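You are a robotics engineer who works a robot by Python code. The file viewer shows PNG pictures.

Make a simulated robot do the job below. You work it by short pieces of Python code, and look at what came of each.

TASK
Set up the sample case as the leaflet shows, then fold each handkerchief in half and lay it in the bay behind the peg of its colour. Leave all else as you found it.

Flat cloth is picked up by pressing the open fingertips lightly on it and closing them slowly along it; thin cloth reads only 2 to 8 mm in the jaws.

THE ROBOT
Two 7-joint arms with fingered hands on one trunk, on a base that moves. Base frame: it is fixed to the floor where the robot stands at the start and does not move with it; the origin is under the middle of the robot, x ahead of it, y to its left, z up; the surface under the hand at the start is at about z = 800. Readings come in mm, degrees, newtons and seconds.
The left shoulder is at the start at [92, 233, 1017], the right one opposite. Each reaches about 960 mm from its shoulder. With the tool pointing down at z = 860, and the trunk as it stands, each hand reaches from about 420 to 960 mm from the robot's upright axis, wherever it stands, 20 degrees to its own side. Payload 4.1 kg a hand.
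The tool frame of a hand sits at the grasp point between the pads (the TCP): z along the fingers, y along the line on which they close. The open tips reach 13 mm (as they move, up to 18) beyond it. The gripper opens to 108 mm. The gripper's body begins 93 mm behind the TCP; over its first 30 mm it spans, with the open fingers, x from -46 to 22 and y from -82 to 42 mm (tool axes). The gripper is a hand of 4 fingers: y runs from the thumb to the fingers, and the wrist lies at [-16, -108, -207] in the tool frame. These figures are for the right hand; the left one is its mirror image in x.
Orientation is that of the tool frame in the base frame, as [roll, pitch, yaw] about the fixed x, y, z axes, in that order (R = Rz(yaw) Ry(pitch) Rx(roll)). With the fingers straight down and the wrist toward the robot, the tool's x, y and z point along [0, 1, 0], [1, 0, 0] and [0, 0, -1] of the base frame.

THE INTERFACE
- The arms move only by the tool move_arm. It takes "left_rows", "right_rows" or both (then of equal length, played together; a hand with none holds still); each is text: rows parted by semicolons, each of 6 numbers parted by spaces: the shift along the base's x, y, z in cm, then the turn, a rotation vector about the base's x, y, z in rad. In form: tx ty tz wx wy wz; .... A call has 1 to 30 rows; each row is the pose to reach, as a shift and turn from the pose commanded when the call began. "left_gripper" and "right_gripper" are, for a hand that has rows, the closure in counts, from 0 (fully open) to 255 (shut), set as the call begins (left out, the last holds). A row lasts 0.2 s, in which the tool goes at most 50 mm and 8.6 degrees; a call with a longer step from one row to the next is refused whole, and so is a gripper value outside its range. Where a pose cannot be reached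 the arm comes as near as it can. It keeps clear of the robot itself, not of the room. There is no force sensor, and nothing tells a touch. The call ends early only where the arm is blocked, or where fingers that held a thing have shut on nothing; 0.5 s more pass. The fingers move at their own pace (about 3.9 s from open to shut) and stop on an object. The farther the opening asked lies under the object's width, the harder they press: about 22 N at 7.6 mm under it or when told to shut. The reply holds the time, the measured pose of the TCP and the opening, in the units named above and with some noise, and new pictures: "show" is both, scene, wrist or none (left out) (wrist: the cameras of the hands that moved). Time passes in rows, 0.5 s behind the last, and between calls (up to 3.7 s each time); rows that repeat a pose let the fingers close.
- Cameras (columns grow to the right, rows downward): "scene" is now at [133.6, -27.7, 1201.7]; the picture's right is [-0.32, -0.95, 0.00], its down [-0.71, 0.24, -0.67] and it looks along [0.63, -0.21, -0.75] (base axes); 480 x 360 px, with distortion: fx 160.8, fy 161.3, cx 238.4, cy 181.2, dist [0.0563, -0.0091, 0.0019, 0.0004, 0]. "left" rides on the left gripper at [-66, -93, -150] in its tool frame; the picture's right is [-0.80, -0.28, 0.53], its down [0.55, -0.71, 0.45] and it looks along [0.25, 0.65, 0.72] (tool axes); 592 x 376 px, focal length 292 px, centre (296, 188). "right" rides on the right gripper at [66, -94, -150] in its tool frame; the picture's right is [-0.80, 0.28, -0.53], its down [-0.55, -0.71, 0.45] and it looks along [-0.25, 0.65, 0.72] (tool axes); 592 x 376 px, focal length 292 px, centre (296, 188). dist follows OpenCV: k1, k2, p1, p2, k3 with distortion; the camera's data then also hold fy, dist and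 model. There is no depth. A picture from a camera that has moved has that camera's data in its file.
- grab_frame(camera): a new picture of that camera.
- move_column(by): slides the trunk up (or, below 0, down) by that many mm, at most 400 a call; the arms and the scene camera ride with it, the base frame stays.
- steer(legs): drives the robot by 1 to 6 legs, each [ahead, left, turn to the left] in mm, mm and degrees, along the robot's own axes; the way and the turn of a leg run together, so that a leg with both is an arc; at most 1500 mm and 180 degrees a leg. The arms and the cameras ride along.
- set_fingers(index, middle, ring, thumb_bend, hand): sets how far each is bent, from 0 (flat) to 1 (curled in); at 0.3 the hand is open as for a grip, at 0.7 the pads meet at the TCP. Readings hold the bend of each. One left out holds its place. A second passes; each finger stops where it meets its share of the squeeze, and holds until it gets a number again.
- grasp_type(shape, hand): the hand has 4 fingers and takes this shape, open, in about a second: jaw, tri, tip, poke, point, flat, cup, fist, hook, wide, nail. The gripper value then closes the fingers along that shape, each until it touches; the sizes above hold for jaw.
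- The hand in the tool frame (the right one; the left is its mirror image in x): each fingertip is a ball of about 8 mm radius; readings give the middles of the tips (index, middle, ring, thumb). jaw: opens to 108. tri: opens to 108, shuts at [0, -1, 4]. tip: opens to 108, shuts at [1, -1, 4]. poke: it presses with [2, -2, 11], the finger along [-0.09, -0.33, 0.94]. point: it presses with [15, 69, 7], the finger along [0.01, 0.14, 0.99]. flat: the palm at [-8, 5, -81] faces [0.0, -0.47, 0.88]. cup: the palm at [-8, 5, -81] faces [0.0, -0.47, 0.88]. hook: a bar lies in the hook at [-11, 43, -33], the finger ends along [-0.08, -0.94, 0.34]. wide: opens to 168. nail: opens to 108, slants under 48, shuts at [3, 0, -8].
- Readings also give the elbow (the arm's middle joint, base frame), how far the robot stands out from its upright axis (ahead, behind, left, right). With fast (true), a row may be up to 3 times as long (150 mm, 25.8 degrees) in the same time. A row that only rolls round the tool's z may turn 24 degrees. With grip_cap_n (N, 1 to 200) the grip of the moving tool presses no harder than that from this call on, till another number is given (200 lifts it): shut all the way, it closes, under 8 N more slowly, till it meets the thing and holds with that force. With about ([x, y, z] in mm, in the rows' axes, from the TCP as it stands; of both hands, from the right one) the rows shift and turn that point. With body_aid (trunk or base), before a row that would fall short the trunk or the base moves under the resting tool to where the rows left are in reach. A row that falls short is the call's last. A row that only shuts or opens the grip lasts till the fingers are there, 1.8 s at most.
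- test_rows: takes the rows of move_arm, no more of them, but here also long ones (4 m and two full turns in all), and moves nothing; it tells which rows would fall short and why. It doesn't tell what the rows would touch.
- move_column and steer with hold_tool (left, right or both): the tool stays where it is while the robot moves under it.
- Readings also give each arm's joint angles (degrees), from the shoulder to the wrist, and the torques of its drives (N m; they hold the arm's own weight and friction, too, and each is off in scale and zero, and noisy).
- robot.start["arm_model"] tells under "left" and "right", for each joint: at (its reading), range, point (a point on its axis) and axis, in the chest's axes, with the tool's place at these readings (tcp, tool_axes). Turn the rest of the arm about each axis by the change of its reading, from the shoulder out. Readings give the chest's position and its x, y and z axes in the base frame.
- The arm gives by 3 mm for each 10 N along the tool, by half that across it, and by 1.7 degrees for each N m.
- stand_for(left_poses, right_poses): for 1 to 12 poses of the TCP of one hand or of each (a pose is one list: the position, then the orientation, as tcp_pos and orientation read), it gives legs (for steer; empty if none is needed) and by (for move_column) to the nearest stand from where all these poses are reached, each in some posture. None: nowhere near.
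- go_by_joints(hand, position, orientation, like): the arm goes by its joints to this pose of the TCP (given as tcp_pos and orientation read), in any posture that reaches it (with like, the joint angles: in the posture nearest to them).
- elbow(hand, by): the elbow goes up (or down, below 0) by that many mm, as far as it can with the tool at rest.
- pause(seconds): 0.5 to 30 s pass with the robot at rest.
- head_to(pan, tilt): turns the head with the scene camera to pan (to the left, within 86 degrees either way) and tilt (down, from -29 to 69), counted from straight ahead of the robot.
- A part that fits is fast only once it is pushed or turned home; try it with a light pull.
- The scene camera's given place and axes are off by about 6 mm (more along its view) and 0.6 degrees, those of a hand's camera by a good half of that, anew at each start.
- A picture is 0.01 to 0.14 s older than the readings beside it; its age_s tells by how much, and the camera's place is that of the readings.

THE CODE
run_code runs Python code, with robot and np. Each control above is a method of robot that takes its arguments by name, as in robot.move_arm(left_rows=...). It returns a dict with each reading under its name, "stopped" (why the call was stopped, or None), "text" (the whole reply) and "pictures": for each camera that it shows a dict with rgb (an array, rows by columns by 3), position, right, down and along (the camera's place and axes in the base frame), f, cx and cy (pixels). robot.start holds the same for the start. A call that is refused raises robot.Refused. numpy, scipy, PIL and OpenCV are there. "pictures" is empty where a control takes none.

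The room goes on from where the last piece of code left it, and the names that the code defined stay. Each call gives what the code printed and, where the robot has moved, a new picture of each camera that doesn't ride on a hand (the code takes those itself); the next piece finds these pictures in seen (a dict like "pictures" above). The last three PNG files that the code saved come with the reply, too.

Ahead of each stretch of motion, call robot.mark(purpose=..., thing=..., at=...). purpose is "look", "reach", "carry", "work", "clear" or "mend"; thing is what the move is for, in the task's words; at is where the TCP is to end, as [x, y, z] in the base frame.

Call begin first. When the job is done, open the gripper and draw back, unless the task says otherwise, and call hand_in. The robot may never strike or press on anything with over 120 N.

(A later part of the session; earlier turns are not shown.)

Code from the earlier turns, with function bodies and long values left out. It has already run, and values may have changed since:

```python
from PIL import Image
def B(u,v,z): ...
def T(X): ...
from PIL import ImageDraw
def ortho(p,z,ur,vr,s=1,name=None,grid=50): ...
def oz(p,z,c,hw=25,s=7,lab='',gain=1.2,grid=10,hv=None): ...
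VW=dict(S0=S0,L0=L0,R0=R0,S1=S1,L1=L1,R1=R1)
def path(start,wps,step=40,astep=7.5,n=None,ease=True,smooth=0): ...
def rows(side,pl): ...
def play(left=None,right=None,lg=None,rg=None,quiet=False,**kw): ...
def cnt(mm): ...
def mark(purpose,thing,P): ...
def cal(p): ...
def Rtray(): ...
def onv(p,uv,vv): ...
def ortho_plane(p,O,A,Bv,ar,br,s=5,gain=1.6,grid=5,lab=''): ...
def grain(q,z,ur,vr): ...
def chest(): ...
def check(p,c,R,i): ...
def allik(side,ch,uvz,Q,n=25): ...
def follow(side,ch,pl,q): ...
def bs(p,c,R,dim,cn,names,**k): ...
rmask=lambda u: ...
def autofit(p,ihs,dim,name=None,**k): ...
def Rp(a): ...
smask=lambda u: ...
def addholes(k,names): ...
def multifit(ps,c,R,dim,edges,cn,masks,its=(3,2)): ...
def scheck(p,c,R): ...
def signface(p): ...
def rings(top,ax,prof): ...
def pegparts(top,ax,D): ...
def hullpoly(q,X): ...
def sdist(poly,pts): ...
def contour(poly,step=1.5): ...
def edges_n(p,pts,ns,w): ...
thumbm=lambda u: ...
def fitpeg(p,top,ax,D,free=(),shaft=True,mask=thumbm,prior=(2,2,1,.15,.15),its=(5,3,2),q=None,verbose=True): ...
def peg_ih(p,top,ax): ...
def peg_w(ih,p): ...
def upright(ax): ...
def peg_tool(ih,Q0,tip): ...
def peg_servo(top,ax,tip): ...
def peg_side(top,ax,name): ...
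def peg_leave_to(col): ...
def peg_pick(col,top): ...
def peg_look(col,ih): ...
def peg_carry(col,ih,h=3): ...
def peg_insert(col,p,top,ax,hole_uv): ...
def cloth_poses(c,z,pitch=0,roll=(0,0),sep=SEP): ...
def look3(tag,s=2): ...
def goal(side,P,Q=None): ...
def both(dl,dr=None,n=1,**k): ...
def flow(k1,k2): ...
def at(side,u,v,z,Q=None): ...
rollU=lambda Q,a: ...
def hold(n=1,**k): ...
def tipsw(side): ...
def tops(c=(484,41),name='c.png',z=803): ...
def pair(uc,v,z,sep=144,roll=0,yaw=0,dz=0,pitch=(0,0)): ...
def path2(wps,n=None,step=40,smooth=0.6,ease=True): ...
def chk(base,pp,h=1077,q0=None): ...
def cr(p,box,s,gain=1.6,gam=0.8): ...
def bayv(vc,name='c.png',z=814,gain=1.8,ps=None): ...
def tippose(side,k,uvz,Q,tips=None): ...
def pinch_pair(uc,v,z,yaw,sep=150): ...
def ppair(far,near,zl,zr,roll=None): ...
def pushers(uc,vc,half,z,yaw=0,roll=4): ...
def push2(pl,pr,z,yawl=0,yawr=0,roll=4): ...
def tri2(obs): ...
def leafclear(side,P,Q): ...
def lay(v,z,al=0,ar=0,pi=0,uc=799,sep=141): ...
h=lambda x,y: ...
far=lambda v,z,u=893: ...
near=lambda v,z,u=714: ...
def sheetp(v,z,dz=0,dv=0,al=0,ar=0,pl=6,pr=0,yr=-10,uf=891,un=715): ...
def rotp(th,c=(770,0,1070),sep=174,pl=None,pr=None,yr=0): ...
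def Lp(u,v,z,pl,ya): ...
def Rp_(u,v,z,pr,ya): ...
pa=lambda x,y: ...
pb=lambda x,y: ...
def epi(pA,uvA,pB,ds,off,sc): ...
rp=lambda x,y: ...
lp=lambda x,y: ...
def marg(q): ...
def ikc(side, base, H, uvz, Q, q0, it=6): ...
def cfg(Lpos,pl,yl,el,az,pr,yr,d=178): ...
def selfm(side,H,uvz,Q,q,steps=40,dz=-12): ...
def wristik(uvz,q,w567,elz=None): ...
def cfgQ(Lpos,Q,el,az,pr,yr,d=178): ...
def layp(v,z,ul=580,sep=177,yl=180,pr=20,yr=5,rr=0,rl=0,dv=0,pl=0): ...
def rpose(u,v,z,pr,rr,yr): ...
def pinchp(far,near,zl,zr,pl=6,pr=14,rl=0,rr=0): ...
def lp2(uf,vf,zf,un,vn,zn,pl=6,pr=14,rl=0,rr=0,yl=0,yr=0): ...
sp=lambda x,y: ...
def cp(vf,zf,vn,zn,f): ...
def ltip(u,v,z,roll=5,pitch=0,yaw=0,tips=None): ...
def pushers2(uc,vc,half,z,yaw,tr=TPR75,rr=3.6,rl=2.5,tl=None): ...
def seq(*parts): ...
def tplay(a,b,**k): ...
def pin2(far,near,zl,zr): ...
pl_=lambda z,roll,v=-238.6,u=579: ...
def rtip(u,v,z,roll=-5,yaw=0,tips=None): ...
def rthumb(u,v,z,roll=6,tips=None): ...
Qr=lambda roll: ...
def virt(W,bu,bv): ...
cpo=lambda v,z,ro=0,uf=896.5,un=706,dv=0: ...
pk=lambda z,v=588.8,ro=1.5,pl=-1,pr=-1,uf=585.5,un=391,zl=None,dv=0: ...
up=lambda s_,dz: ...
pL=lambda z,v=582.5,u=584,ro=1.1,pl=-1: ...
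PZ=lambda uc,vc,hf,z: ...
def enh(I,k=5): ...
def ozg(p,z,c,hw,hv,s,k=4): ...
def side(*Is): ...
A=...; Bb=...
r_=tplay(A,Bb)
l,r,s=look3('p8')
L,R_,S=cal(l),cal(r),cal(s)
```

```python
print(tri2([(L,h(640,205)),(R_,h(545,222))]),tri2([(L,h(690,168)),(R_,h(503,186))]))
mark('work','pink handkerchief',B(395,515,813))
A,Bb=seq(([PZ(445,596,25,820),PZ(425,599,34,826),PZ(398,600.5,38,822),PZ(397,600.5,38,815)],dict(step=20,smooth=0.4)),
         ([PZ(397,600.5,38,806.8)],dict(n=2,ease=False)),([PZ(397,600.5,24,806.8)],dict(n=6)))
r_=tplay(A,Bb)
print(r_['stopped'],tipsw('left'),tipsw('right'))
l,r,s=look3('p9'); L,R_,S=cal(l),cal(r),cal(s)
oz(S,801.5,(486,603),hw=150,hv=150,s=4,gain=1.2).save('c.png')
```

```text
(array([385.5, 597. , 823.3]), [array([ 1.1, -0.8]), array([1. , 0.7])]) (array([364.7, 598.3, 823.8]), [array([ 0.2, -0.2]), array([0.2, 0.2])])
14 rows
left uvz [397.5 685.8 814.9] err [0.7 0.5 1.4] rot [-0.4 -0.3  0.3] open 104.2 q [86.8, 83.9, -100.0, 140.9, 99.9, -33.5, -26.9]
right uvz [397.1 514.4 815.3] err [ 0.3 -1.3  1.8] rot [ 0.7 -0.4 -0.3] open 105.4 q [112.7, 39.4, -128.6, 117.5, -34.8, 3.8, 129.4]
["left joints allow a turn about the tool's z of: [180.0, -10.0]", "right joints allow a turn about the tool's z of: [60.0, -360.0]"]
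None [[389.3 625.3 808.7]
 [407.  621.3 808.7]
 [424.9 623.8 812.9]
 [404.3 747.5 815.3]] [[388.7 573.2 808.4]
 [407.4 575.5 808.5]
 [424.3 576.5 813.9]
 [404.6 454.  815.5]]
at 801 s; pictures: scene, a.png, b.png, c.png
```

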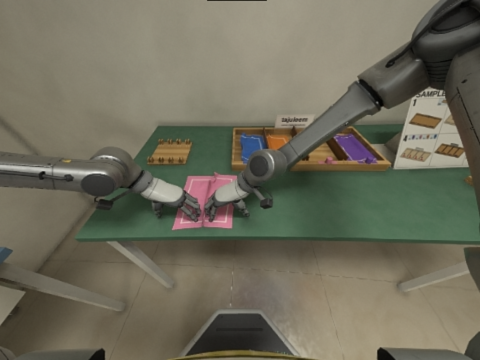

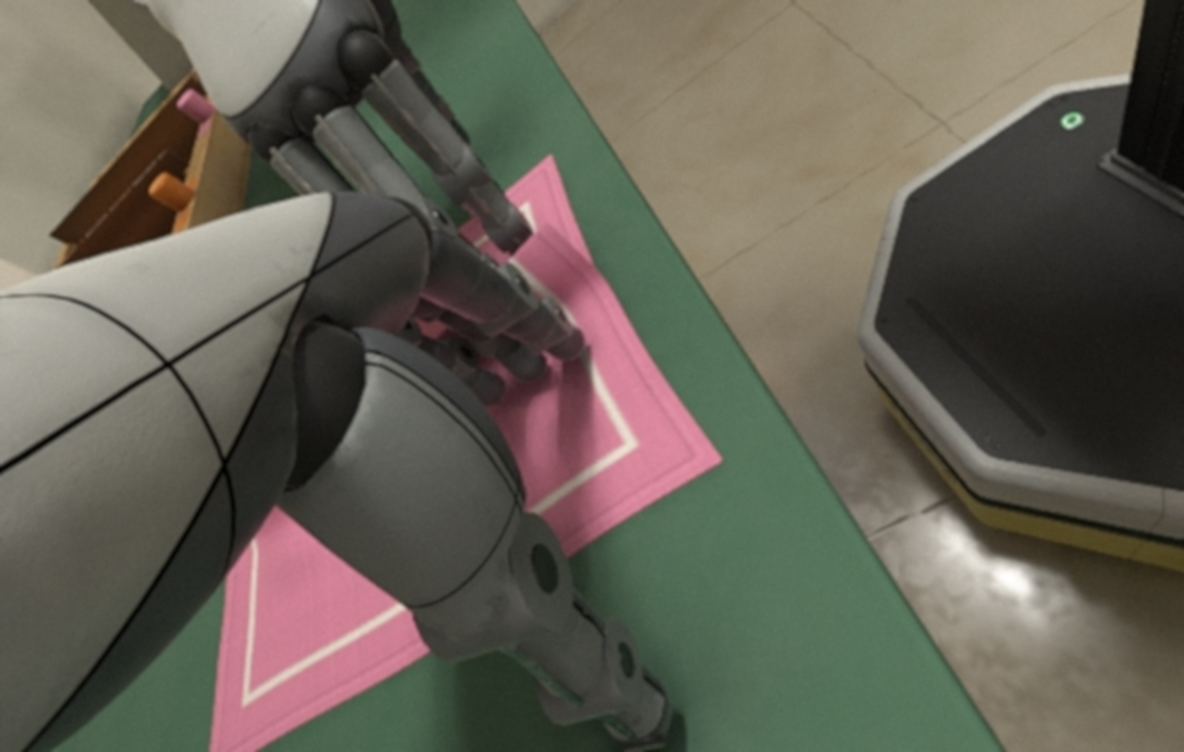

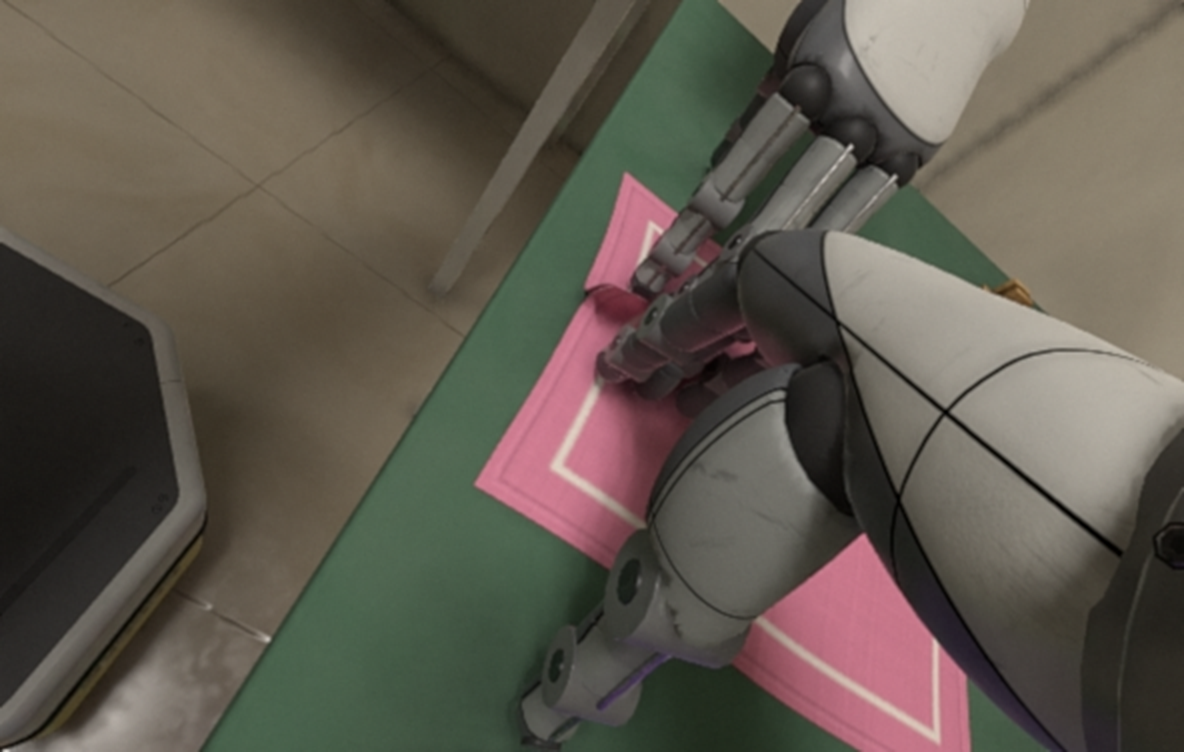

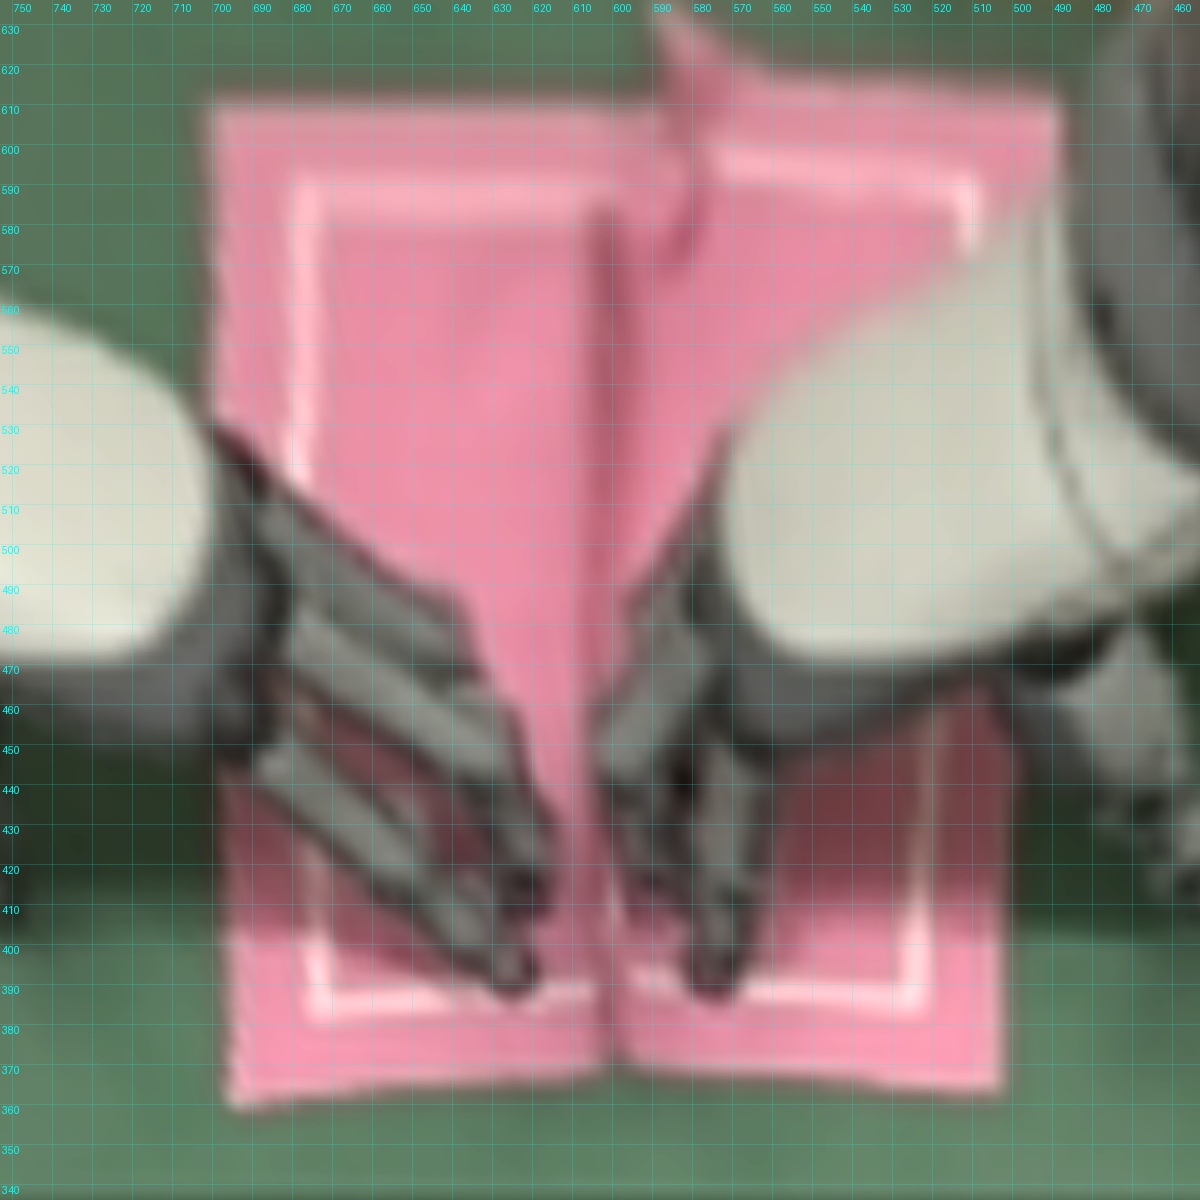

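```python
mark('reach','pink handkerchief',B(393,598,816))
w0=PZ(397,600.5,24,812); w1=PZ(397,600.5,27,848)
wf=lp2(583,589,852,393,598,852,pl=0,pr=0)
a=[w0[0]]+path(w0[0],[w1[0],(B(540,672,858),wf[0][1]),wf[0]],n=13,smooth=0.5)
b=[w0[1]]+path(w0[1],[w1[1]],n=3,ease=False)
b+=path(b[-1],[(B(395,522,856),wf[1][1])],n=4,ease=False); b+=path(b[-1],[wf[1]],n=6)
print(len(a),len(b),[round(float(np.linalg.norm(T(x[0])[:2]-T(y[0])[:2]))) for x,y in zip(a,b)])
tst=robot.test_rows(left_rows=rows('left',a),right_rows=rows('right',b))['text']; print(tst[:100])
play(left=a[:3],right=b[:3],quiet=True)
r_=play(left=a[3:],right=b[3:],lg=cnt(44),rg=cnt(44))
print(r_['stopped'],tipsw('left'),tipsw('right'))
l,r,s=look3('p10'); L,R_,S=cal(l),cal(r),cal(s)
oz(S,801.5,(486,603),hw=150,hv=150,s=4,gain=1.2).save('c.png')
```

```text
14 14 [170, 172, 174, 174, 174, 178, 184, 194, 197, 188, 180, 180, 186, 190]
every row is in reach
left fingertips at the last pose, as now bent (base frame): [[726.0, 287.0, 84
["left joints allow a turn about the tool's z of: [180.0, -10.0]", "right joints allow a turn about the tool's z of: [60.0, -340.0]"]
left uvz [584.  588.6 851.9] err [ 1.  -0.4 -0.1] rot [ 0.1 -0.  -0.1] open 44.6 q [91.0, 58.3, -90.3, 103.7, 123.0, -44.1, -41.3]
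right uvz [393.4 597.6 851.2] err [ 0.4 -0.4 -0.8] rot [-0.1 -0.1 -0.1] open 44.3 q [117.7, 31.0, -123.6, 113.0, -26.9, 4.4, 132.3]
["left joints allow a turn about the tool's z of: [160.0, -20.0]", "right joints allow a turn about the tool's z of: [40.0, -80.0]"]
None [[574.8 558.6 848.6]
 [594.  559.9 847. ]
 [611.  558.4 851.4]
 [586.8 618.2 848.3]] [[384.6 626.6 847.9]
 [403.2 625.6 847.3]
 [420.  627.7 851.8]
 [395.1 567.7 848.4]]
at 805 s; pictures: scene, a.png, b.png, c.png
```

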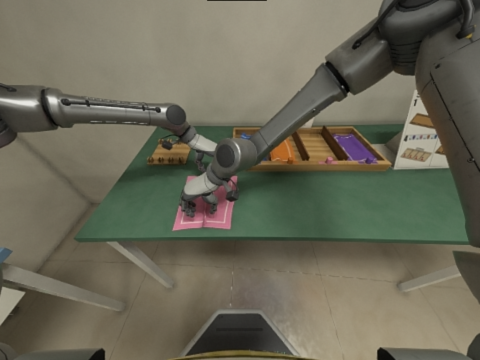

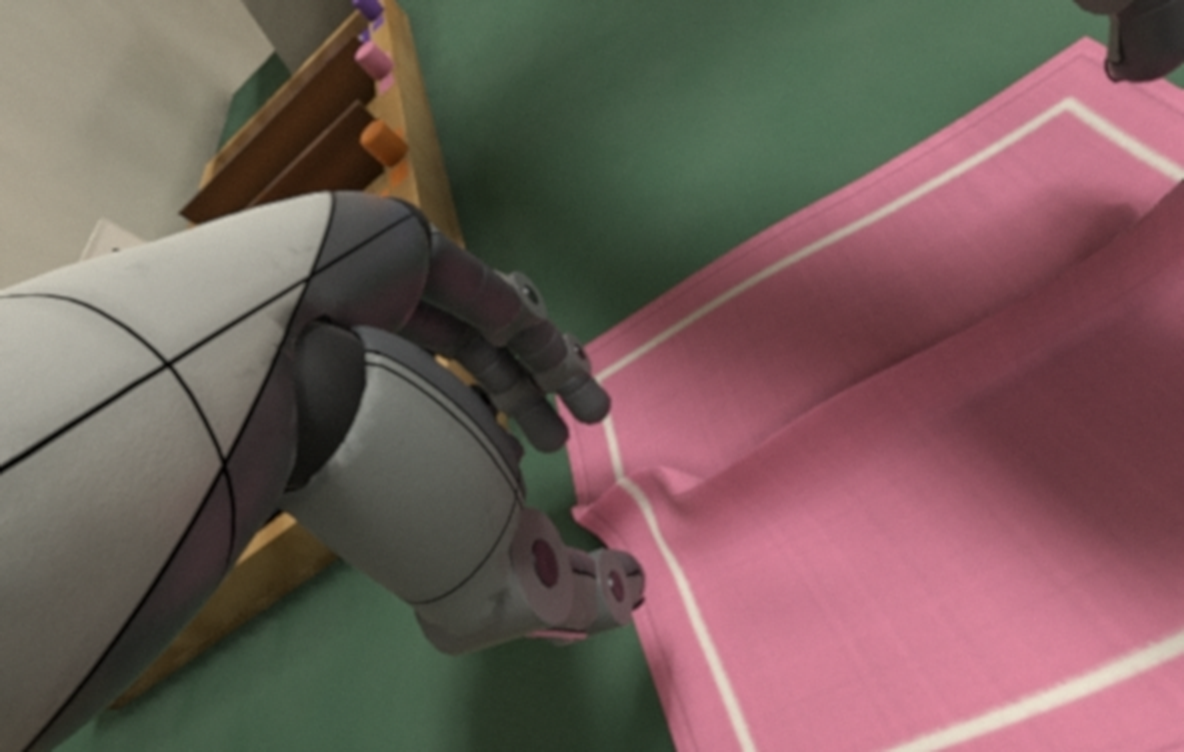

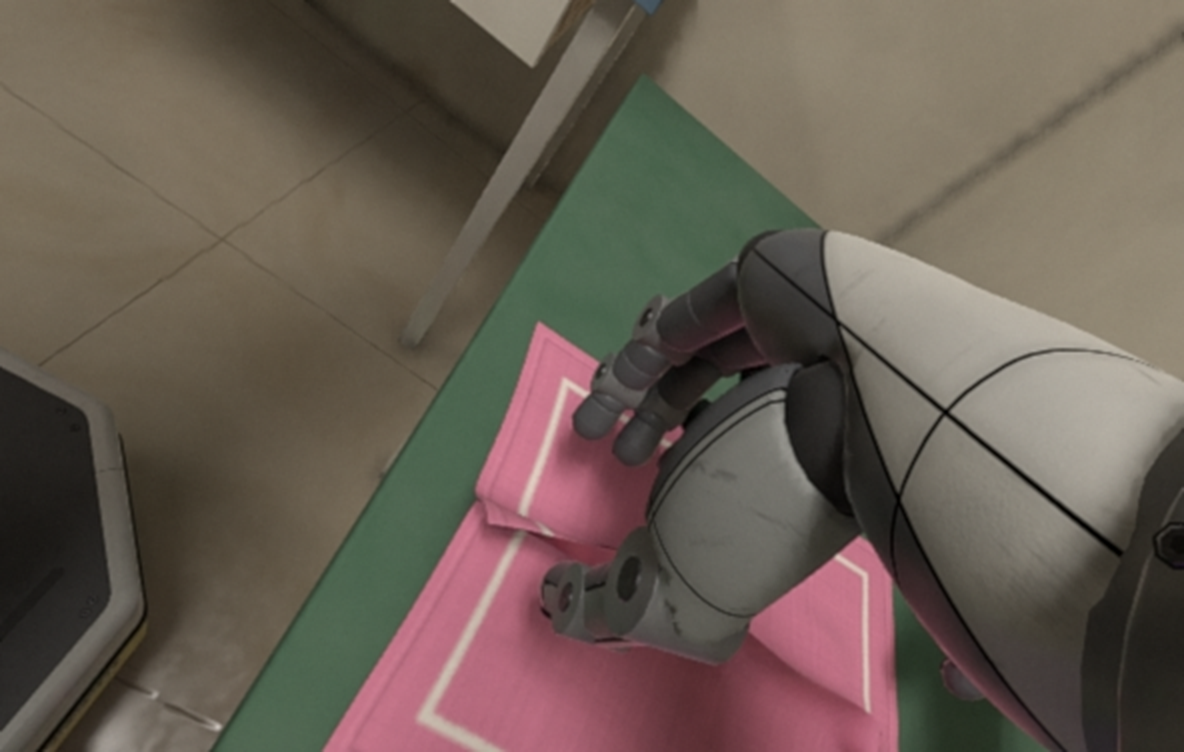

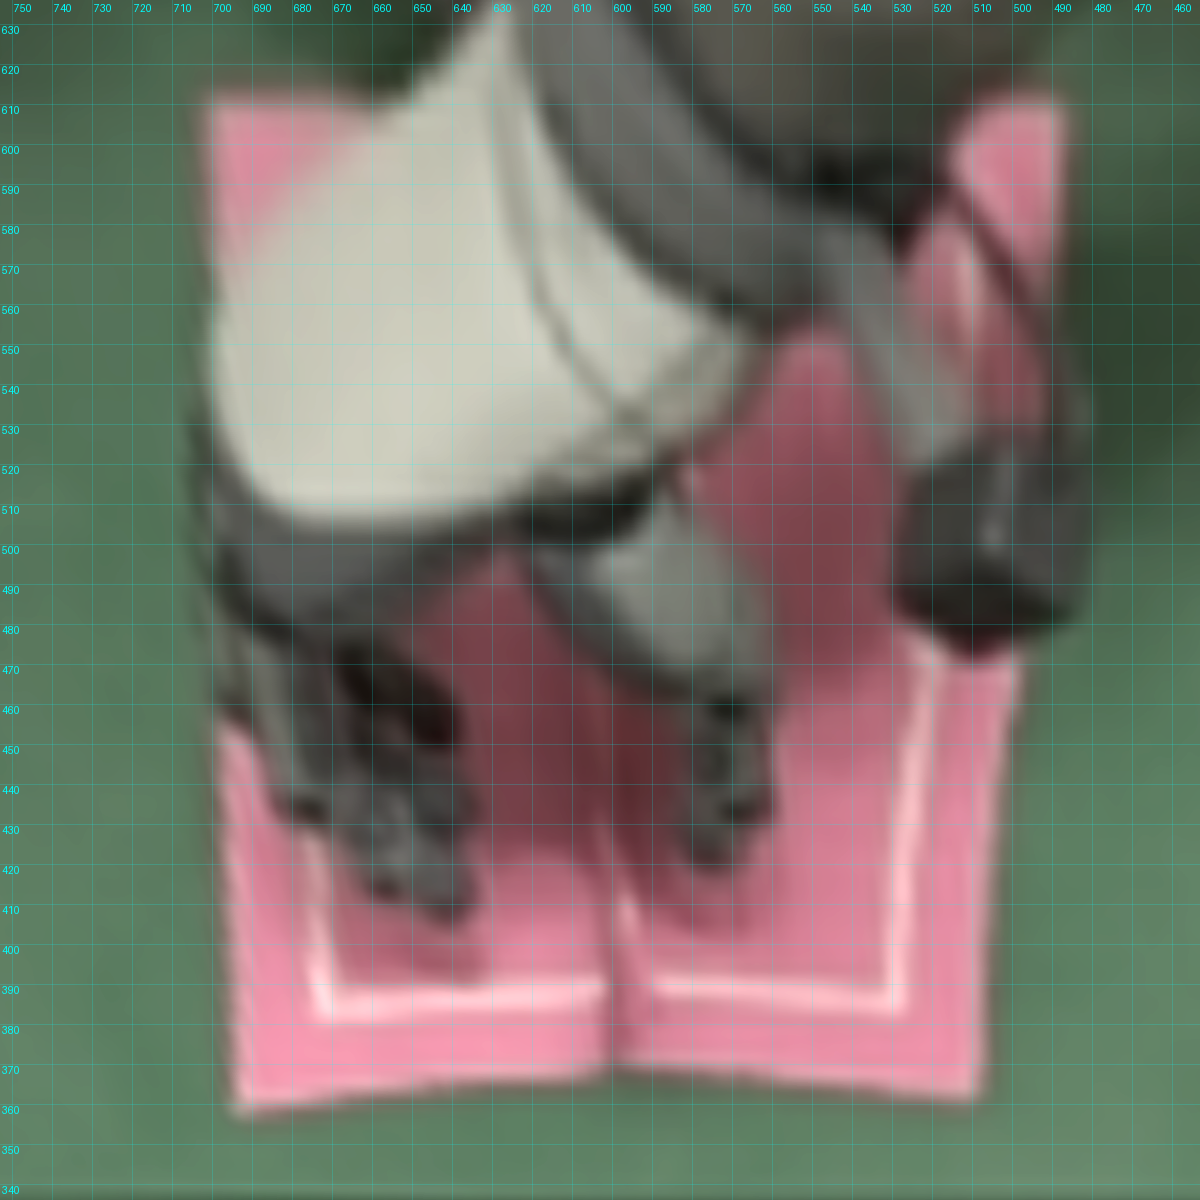

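```python
cr(l,(260,190,400,310),8,1.2).save('a.png')
cr(r,(220,225,330,300),10,1.3).save('b.png')
side(oz(L,802,(570,590),hw=60,hv=60,s=5,gain=1.15),oz(R_,802,(410,600),hw=60,hv=60,s=5,gain=1.3)).save('c.png')
print(T(L['position']),T(R_['position']))
```

```text
[518.9 682.9 998.7] [ 324.3  502.7 1008.2]
at 805 s; pictures: a.png, b.png, c.png
```

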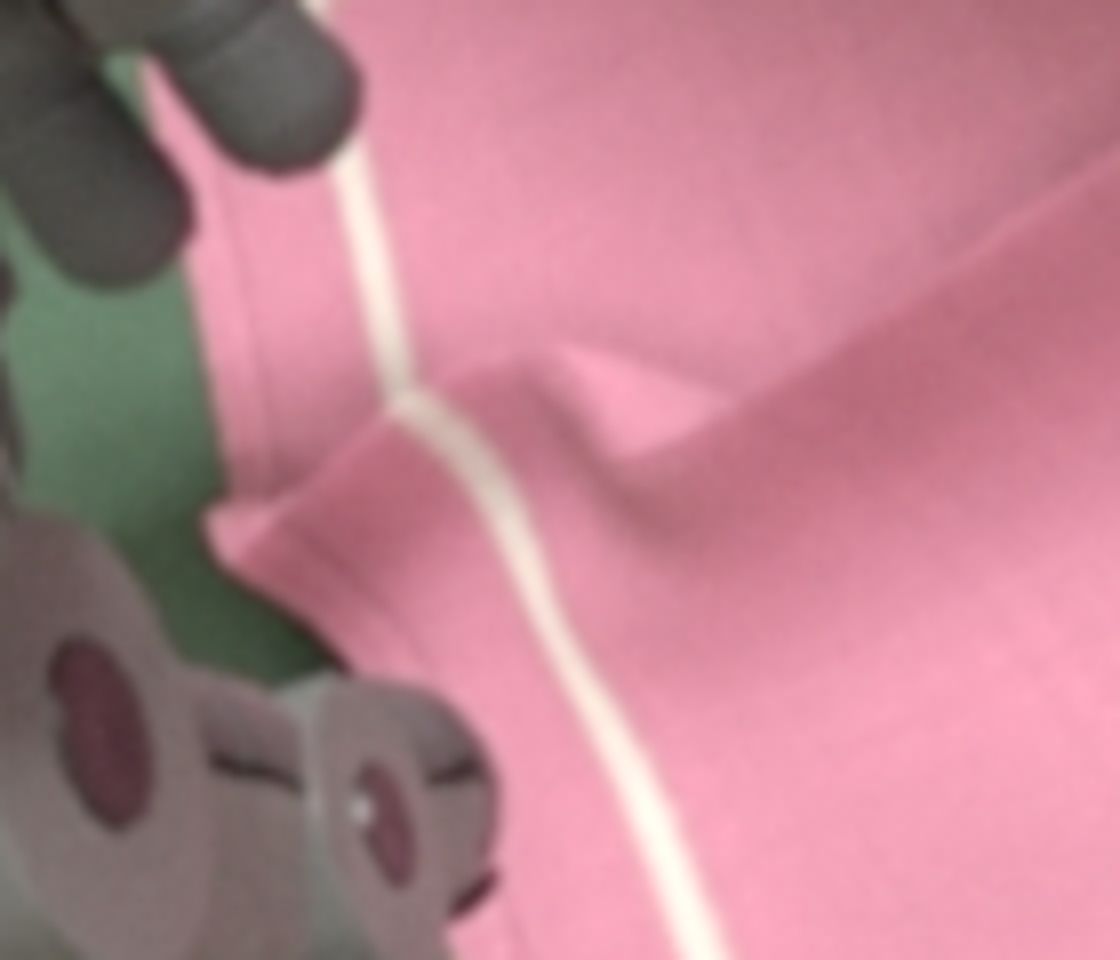

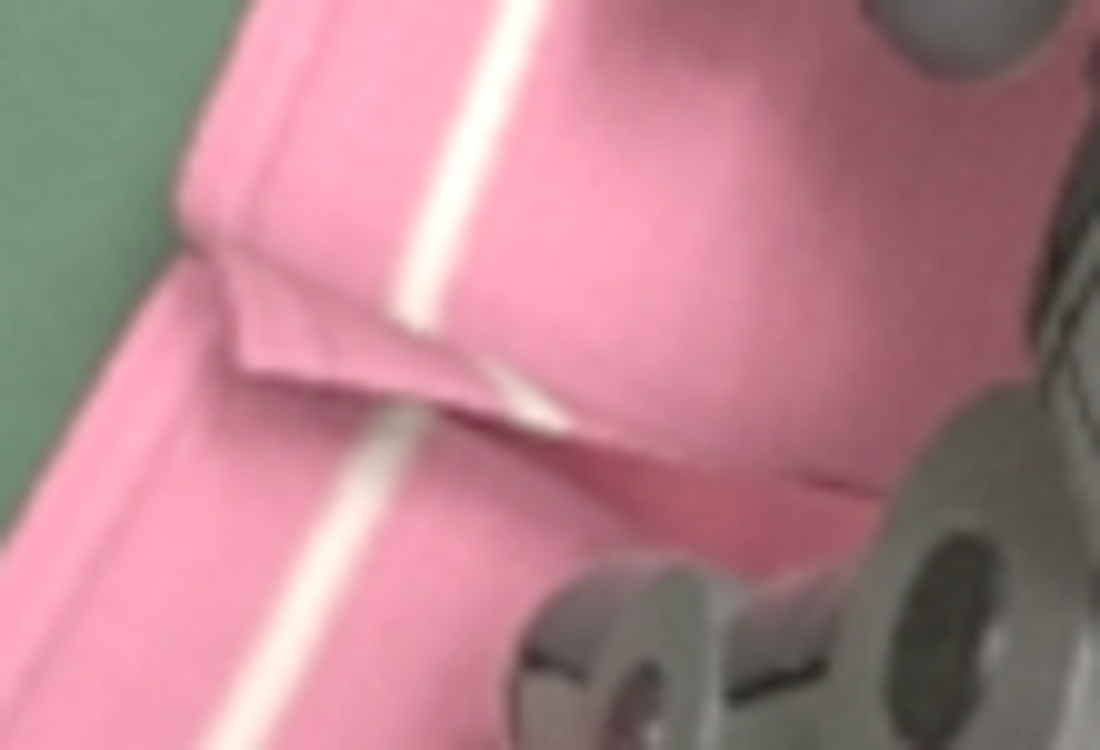

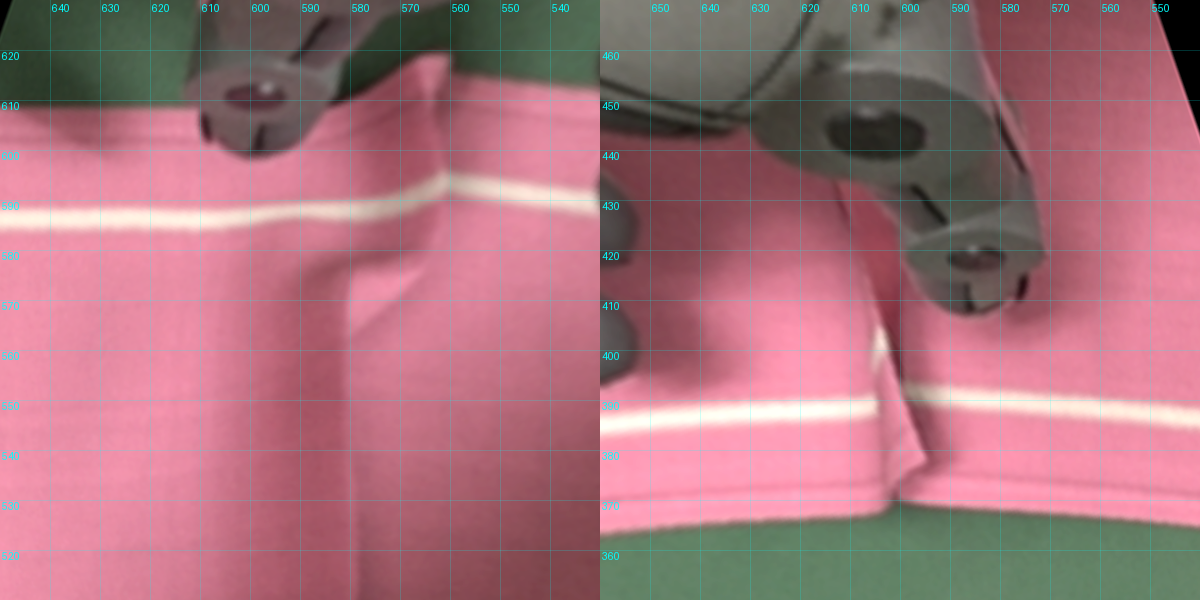

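```python
S9=cal(VW['Sp9']); S8=cal(VW['Sp8']); R9=cal(VW['Rp9'])
cr(VW['Sp9'],(195,165,240,195),24,1.1).save('a.png')
side(*[oz(S9,z,(590,590),hw=50,hv=35,s=5,gain=1.15,lab=str(z)) for z in (802,812,822,828)]).save('b.png')
side(*[oz(L,z,(590,590),hw=50,hv=35,s=5,gain=1.15,lab=str(z)) for z in (802,812,822,828)]).save('c.png')
```

```text
at 805 s; pictures: a.png, b.png, c.png
```

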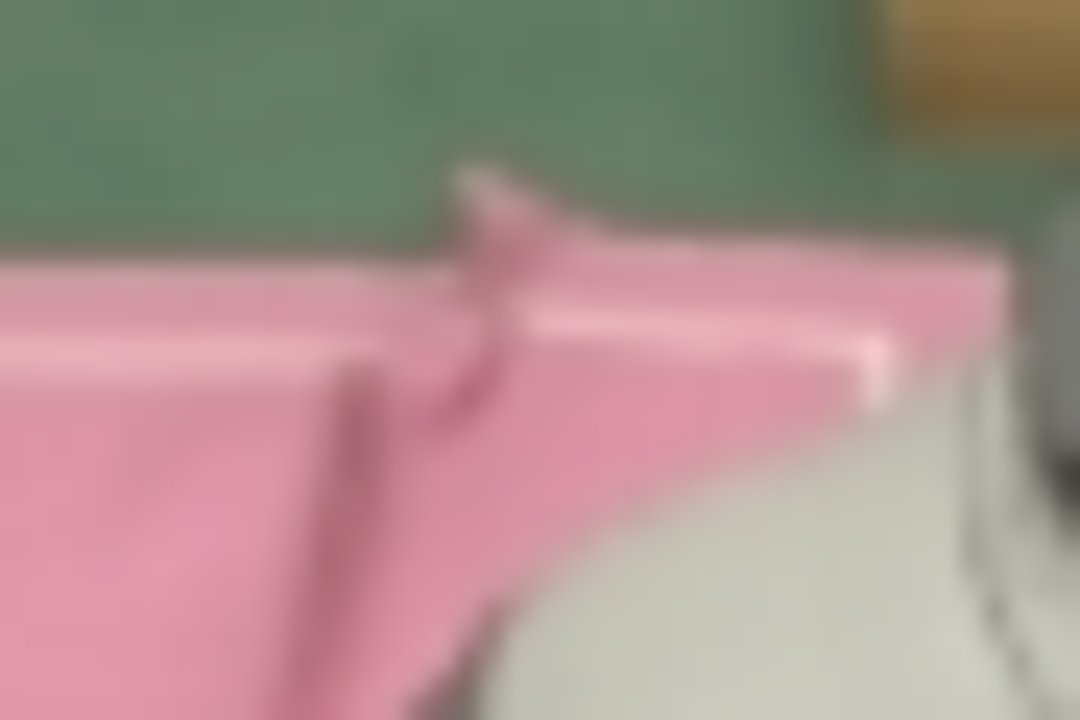

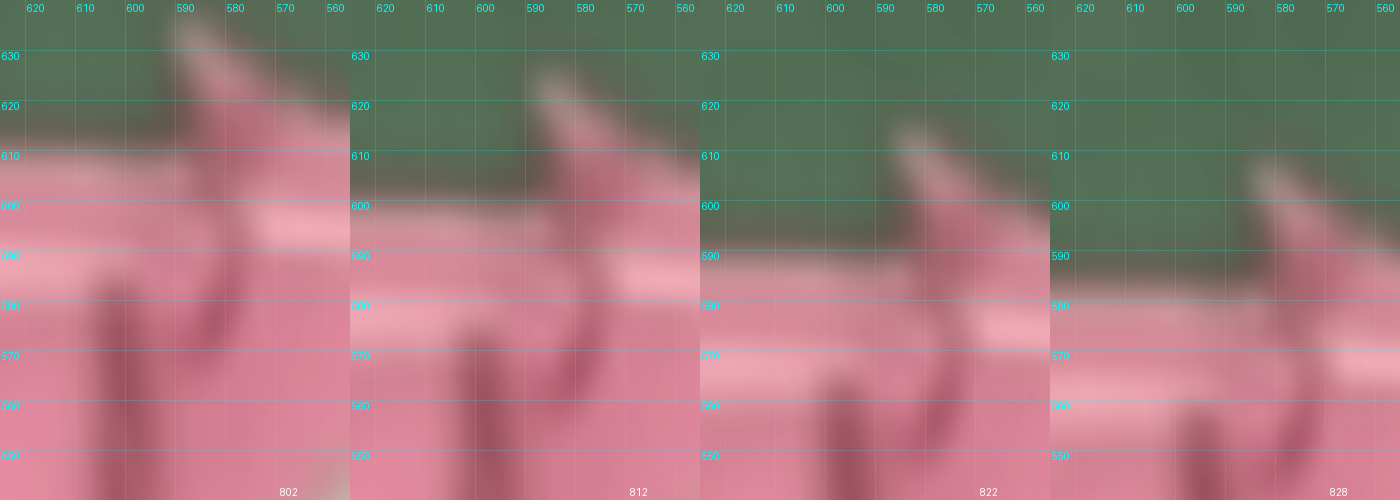

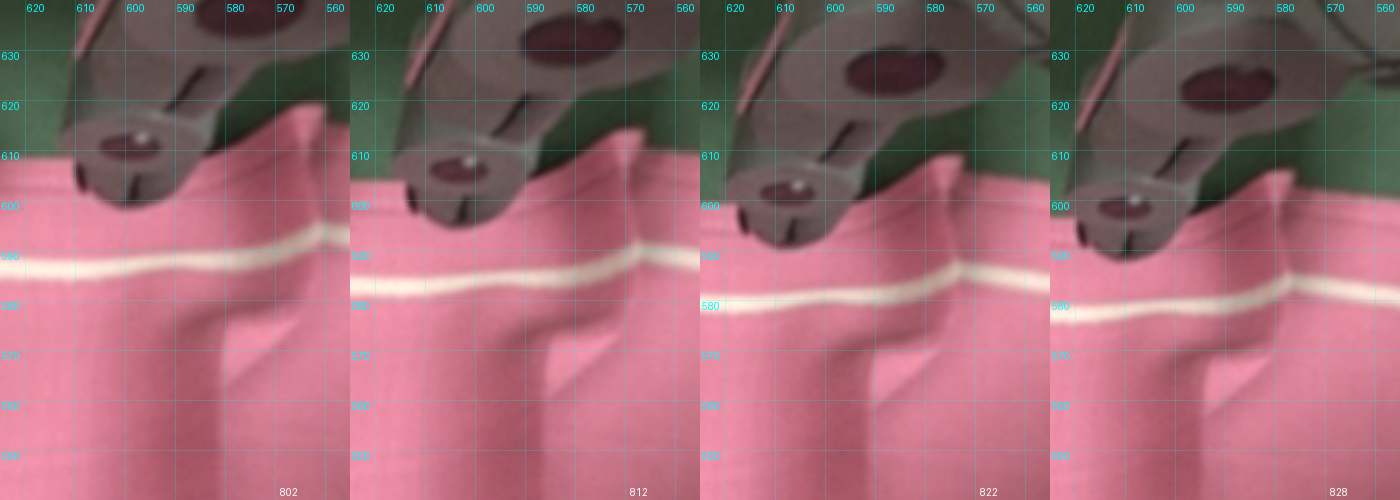

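```python
wp=lambda zl,zr:lp2(586,592.5,zl,394,597,zr,pl=0,pr=0,rl=-1.2,rr=0.5)
a,b=path2([wp(815,818.5)],n=5)
r_=tplay(a,b)
r_=hold(4,lg=cnt(15),rg=cnt(15))
print(r_['stopped'],tipsw('left'),tipsw('right'))
l,r,s=look3('p11'); L,R_,S=cal(l),cal(r),cal(s)
cr(l,(240,170,400,330),6,1.2).save('a.png')
cr(r,(220,190,360,320),7,1.3).save('b.png')
cr(r,(420,300,540,376),8,1.4).save('c.png')
```

```text
5 rows
left uvz [586.8 591.9 813.9] err [ 0.8 -0.6 -1.1] rot [ 0.1 -0.1 -0.1] open 44.6 q [86.5, 57.2, -90.0, 102.4, 121.2, -41.7, -43.8]
right uvz [394.7 596.7 818.4] err [ 0.7 -0.3 -0.1] rot [-0.1 -0.1 -0.2] open 44.3 q [113.8, 29.2, -124.7, 112.1, -27.8, 1.3, 130.6]
["left joints allow a turn about the tool's z of: [150.0, -20.0]", "right joints allow a turn about the tool's z of: [40.0, -90.0]"]
left uvz [586.8 592.  814. ] err [ 0.8 -0.5 -1. ] rot [ 0.1 -0.2  0. ] open 7.8 q [86.5, 57.2, -90.0, 102.4, 121.2, -41.7, -43.8]
right uvz [394.5 596.7 818.5] err [ 0.5 -0.3  0. ] rot [-0.1 -0.1 -0.1] open 15.2 q [113.8, 29.2, -124.7, 112.1, -27.8, 1.3, 130.6]
["left joints allow a turn about the tool's z of: [150.0, -20.0]", "right joints allow a turn about the tool's z of: [40.0, -90.0]"]
None [[579.3 582.2 810.1]
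 [596.8 580.8 810. ]
 [613.9 585.8 814.2]
 [586.9 603.6 810.1]] [[386.1 610.9 814.8]
 [404.2 611.5 814.6]
 [421.9 613.1 818.7]
 [394.4 580.9 814.8]]
at 809 s; pictures: scene, a.png, b.png, c.png
```

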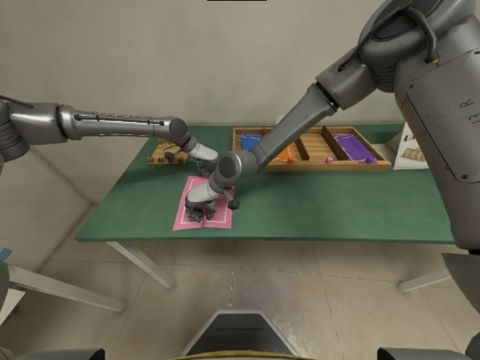

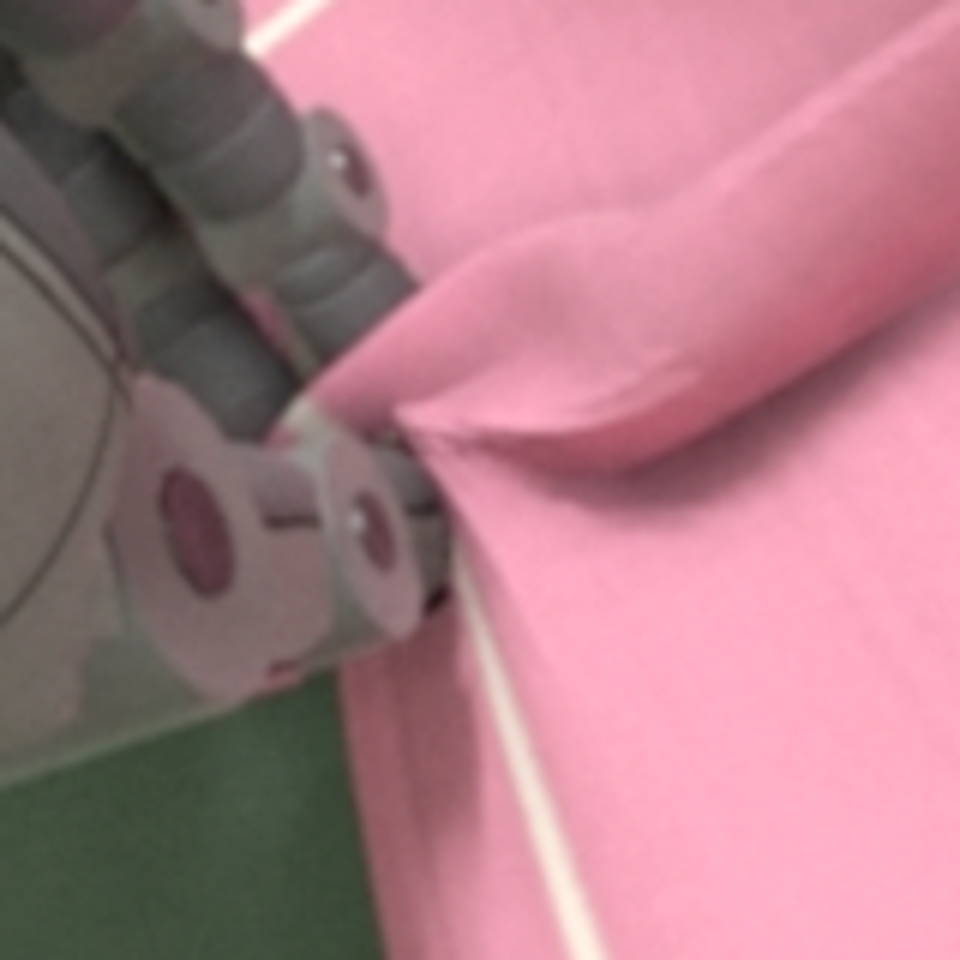

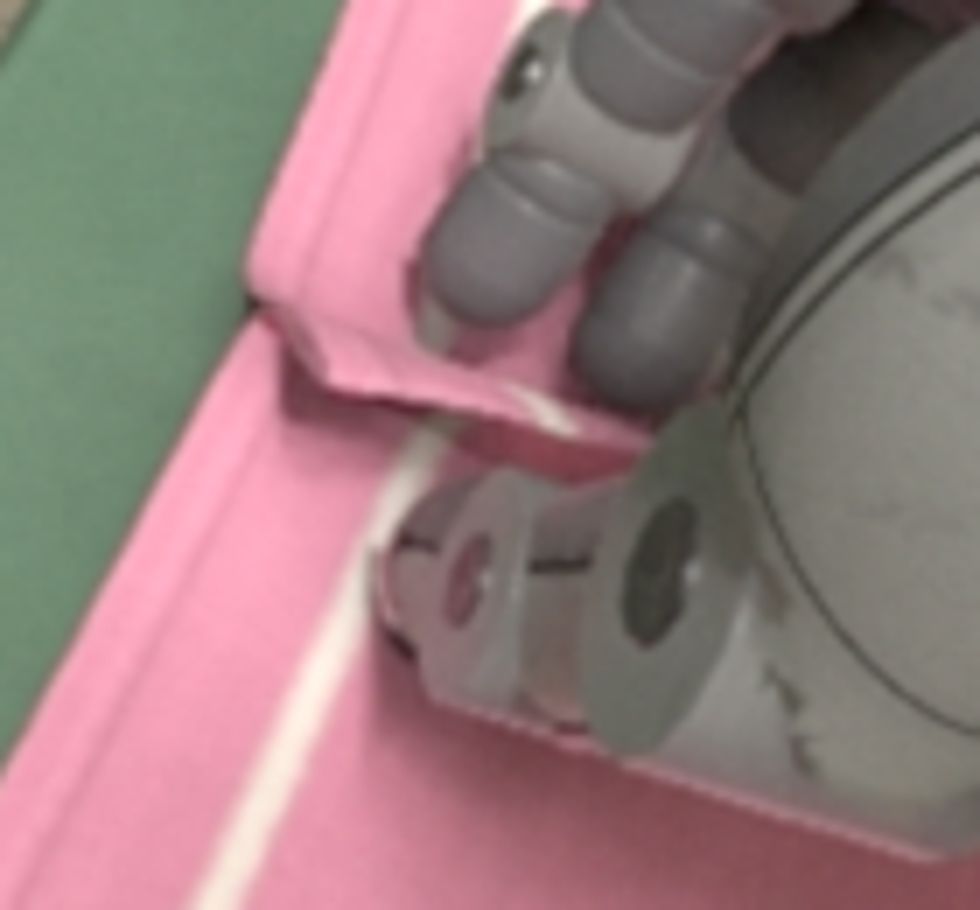

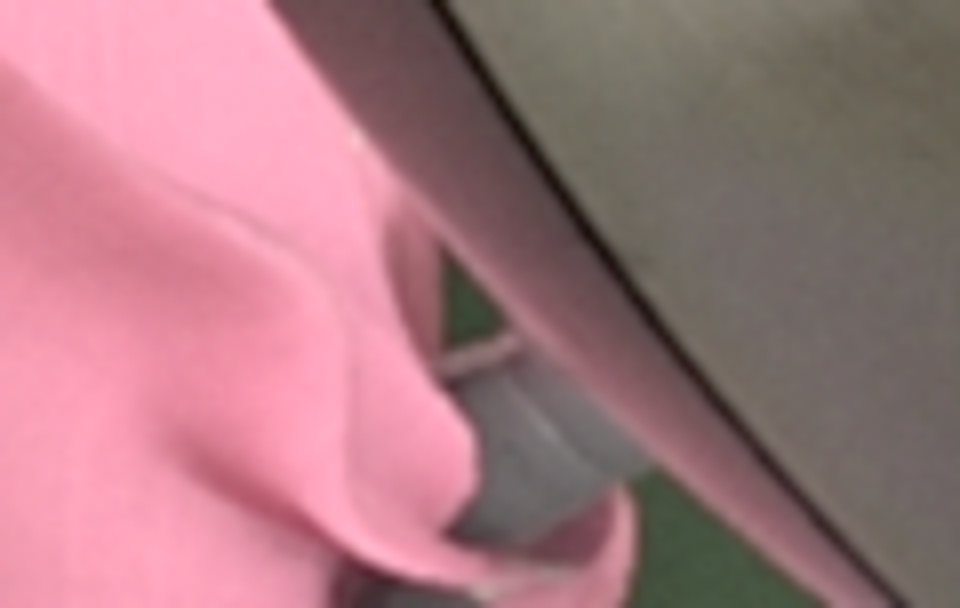

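```python
r_=hold(1,lg=255,rg=255)
print(r_['stopped'],tipsw('left'),tipsw('right'))
if r_['stopped'] is None:
    mark('carry','pink handkerchief',B(394,596,1000))
    a,b=path2([lp2(586,594,860,394,596,862,pl=0,pr=0,rl=-0.5)],n=5)
    r_=tplay(a,b); print(r_['stopped'])
l,r,s=look3('p12'); L,R_,S=cal(l),cal(r),cal(s)
oz(S,801.5,(486,603),hw=150,hv=150,s=4,gain=1.2).save('c.png')
```

```text
left uvz [586.9 591.9 814.3] err [ 0.9 -0.6 -0.7] rot [ 0.1 -0.2  0. ] open 3.4 q [86.6, 57.2, -90.0, 102.4, 121.2, -41.7, -43.8]
right uvz [394.7 596.8 818.9] err [ 0.7 -0.2  0.4] rot [-0.1 -0.1 -0.1] open 0.0 q [113.9, 29.3, -124.7, 112.0, -27.8, 1.3, 130.6]
["left joints allow a turn about the tool's z of: [150.0, -20.0]", "right joints allow a turn about the tool's z of: [40.0, -90.0]"]
None [[575.8 584.9 811. ]
 [596.4 584.4 811.9]
 [614.4 588.1 814.7]
 [584.9 597.4 812.7]] [[383.4 600.2 814.4]
 [404.3 601.5 813.8]
 [421.2 597.6 818.8]
 [392.7 588.6 815.1]]
5 rows
left uvz [586.4 593.9 859.2] err [ 0.4 -0.1 -0.8] rot [-0.2 -0.2 -0. ] open 0.0 q [90.5, 59.2, -88.9, 103.3, 123.8, -45.0, -42.4]
right uvz [394.5 595.4 861.9] err [ 0.5 -0.6 -0.1] rot [-0.2 -0.1 -0.1] open 0.0 q [118.6, 32.1, -123.4, 113.5, -25.4, 5.3, 131.1]
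["left joints allow a turn about the tool's z of: [150.0, -20.0]", "right joints allow a turn about the tool's z of: [40.0, -90.0]"]
None
at 812 s; pictures: scene, a.png, b.png, c.png
```

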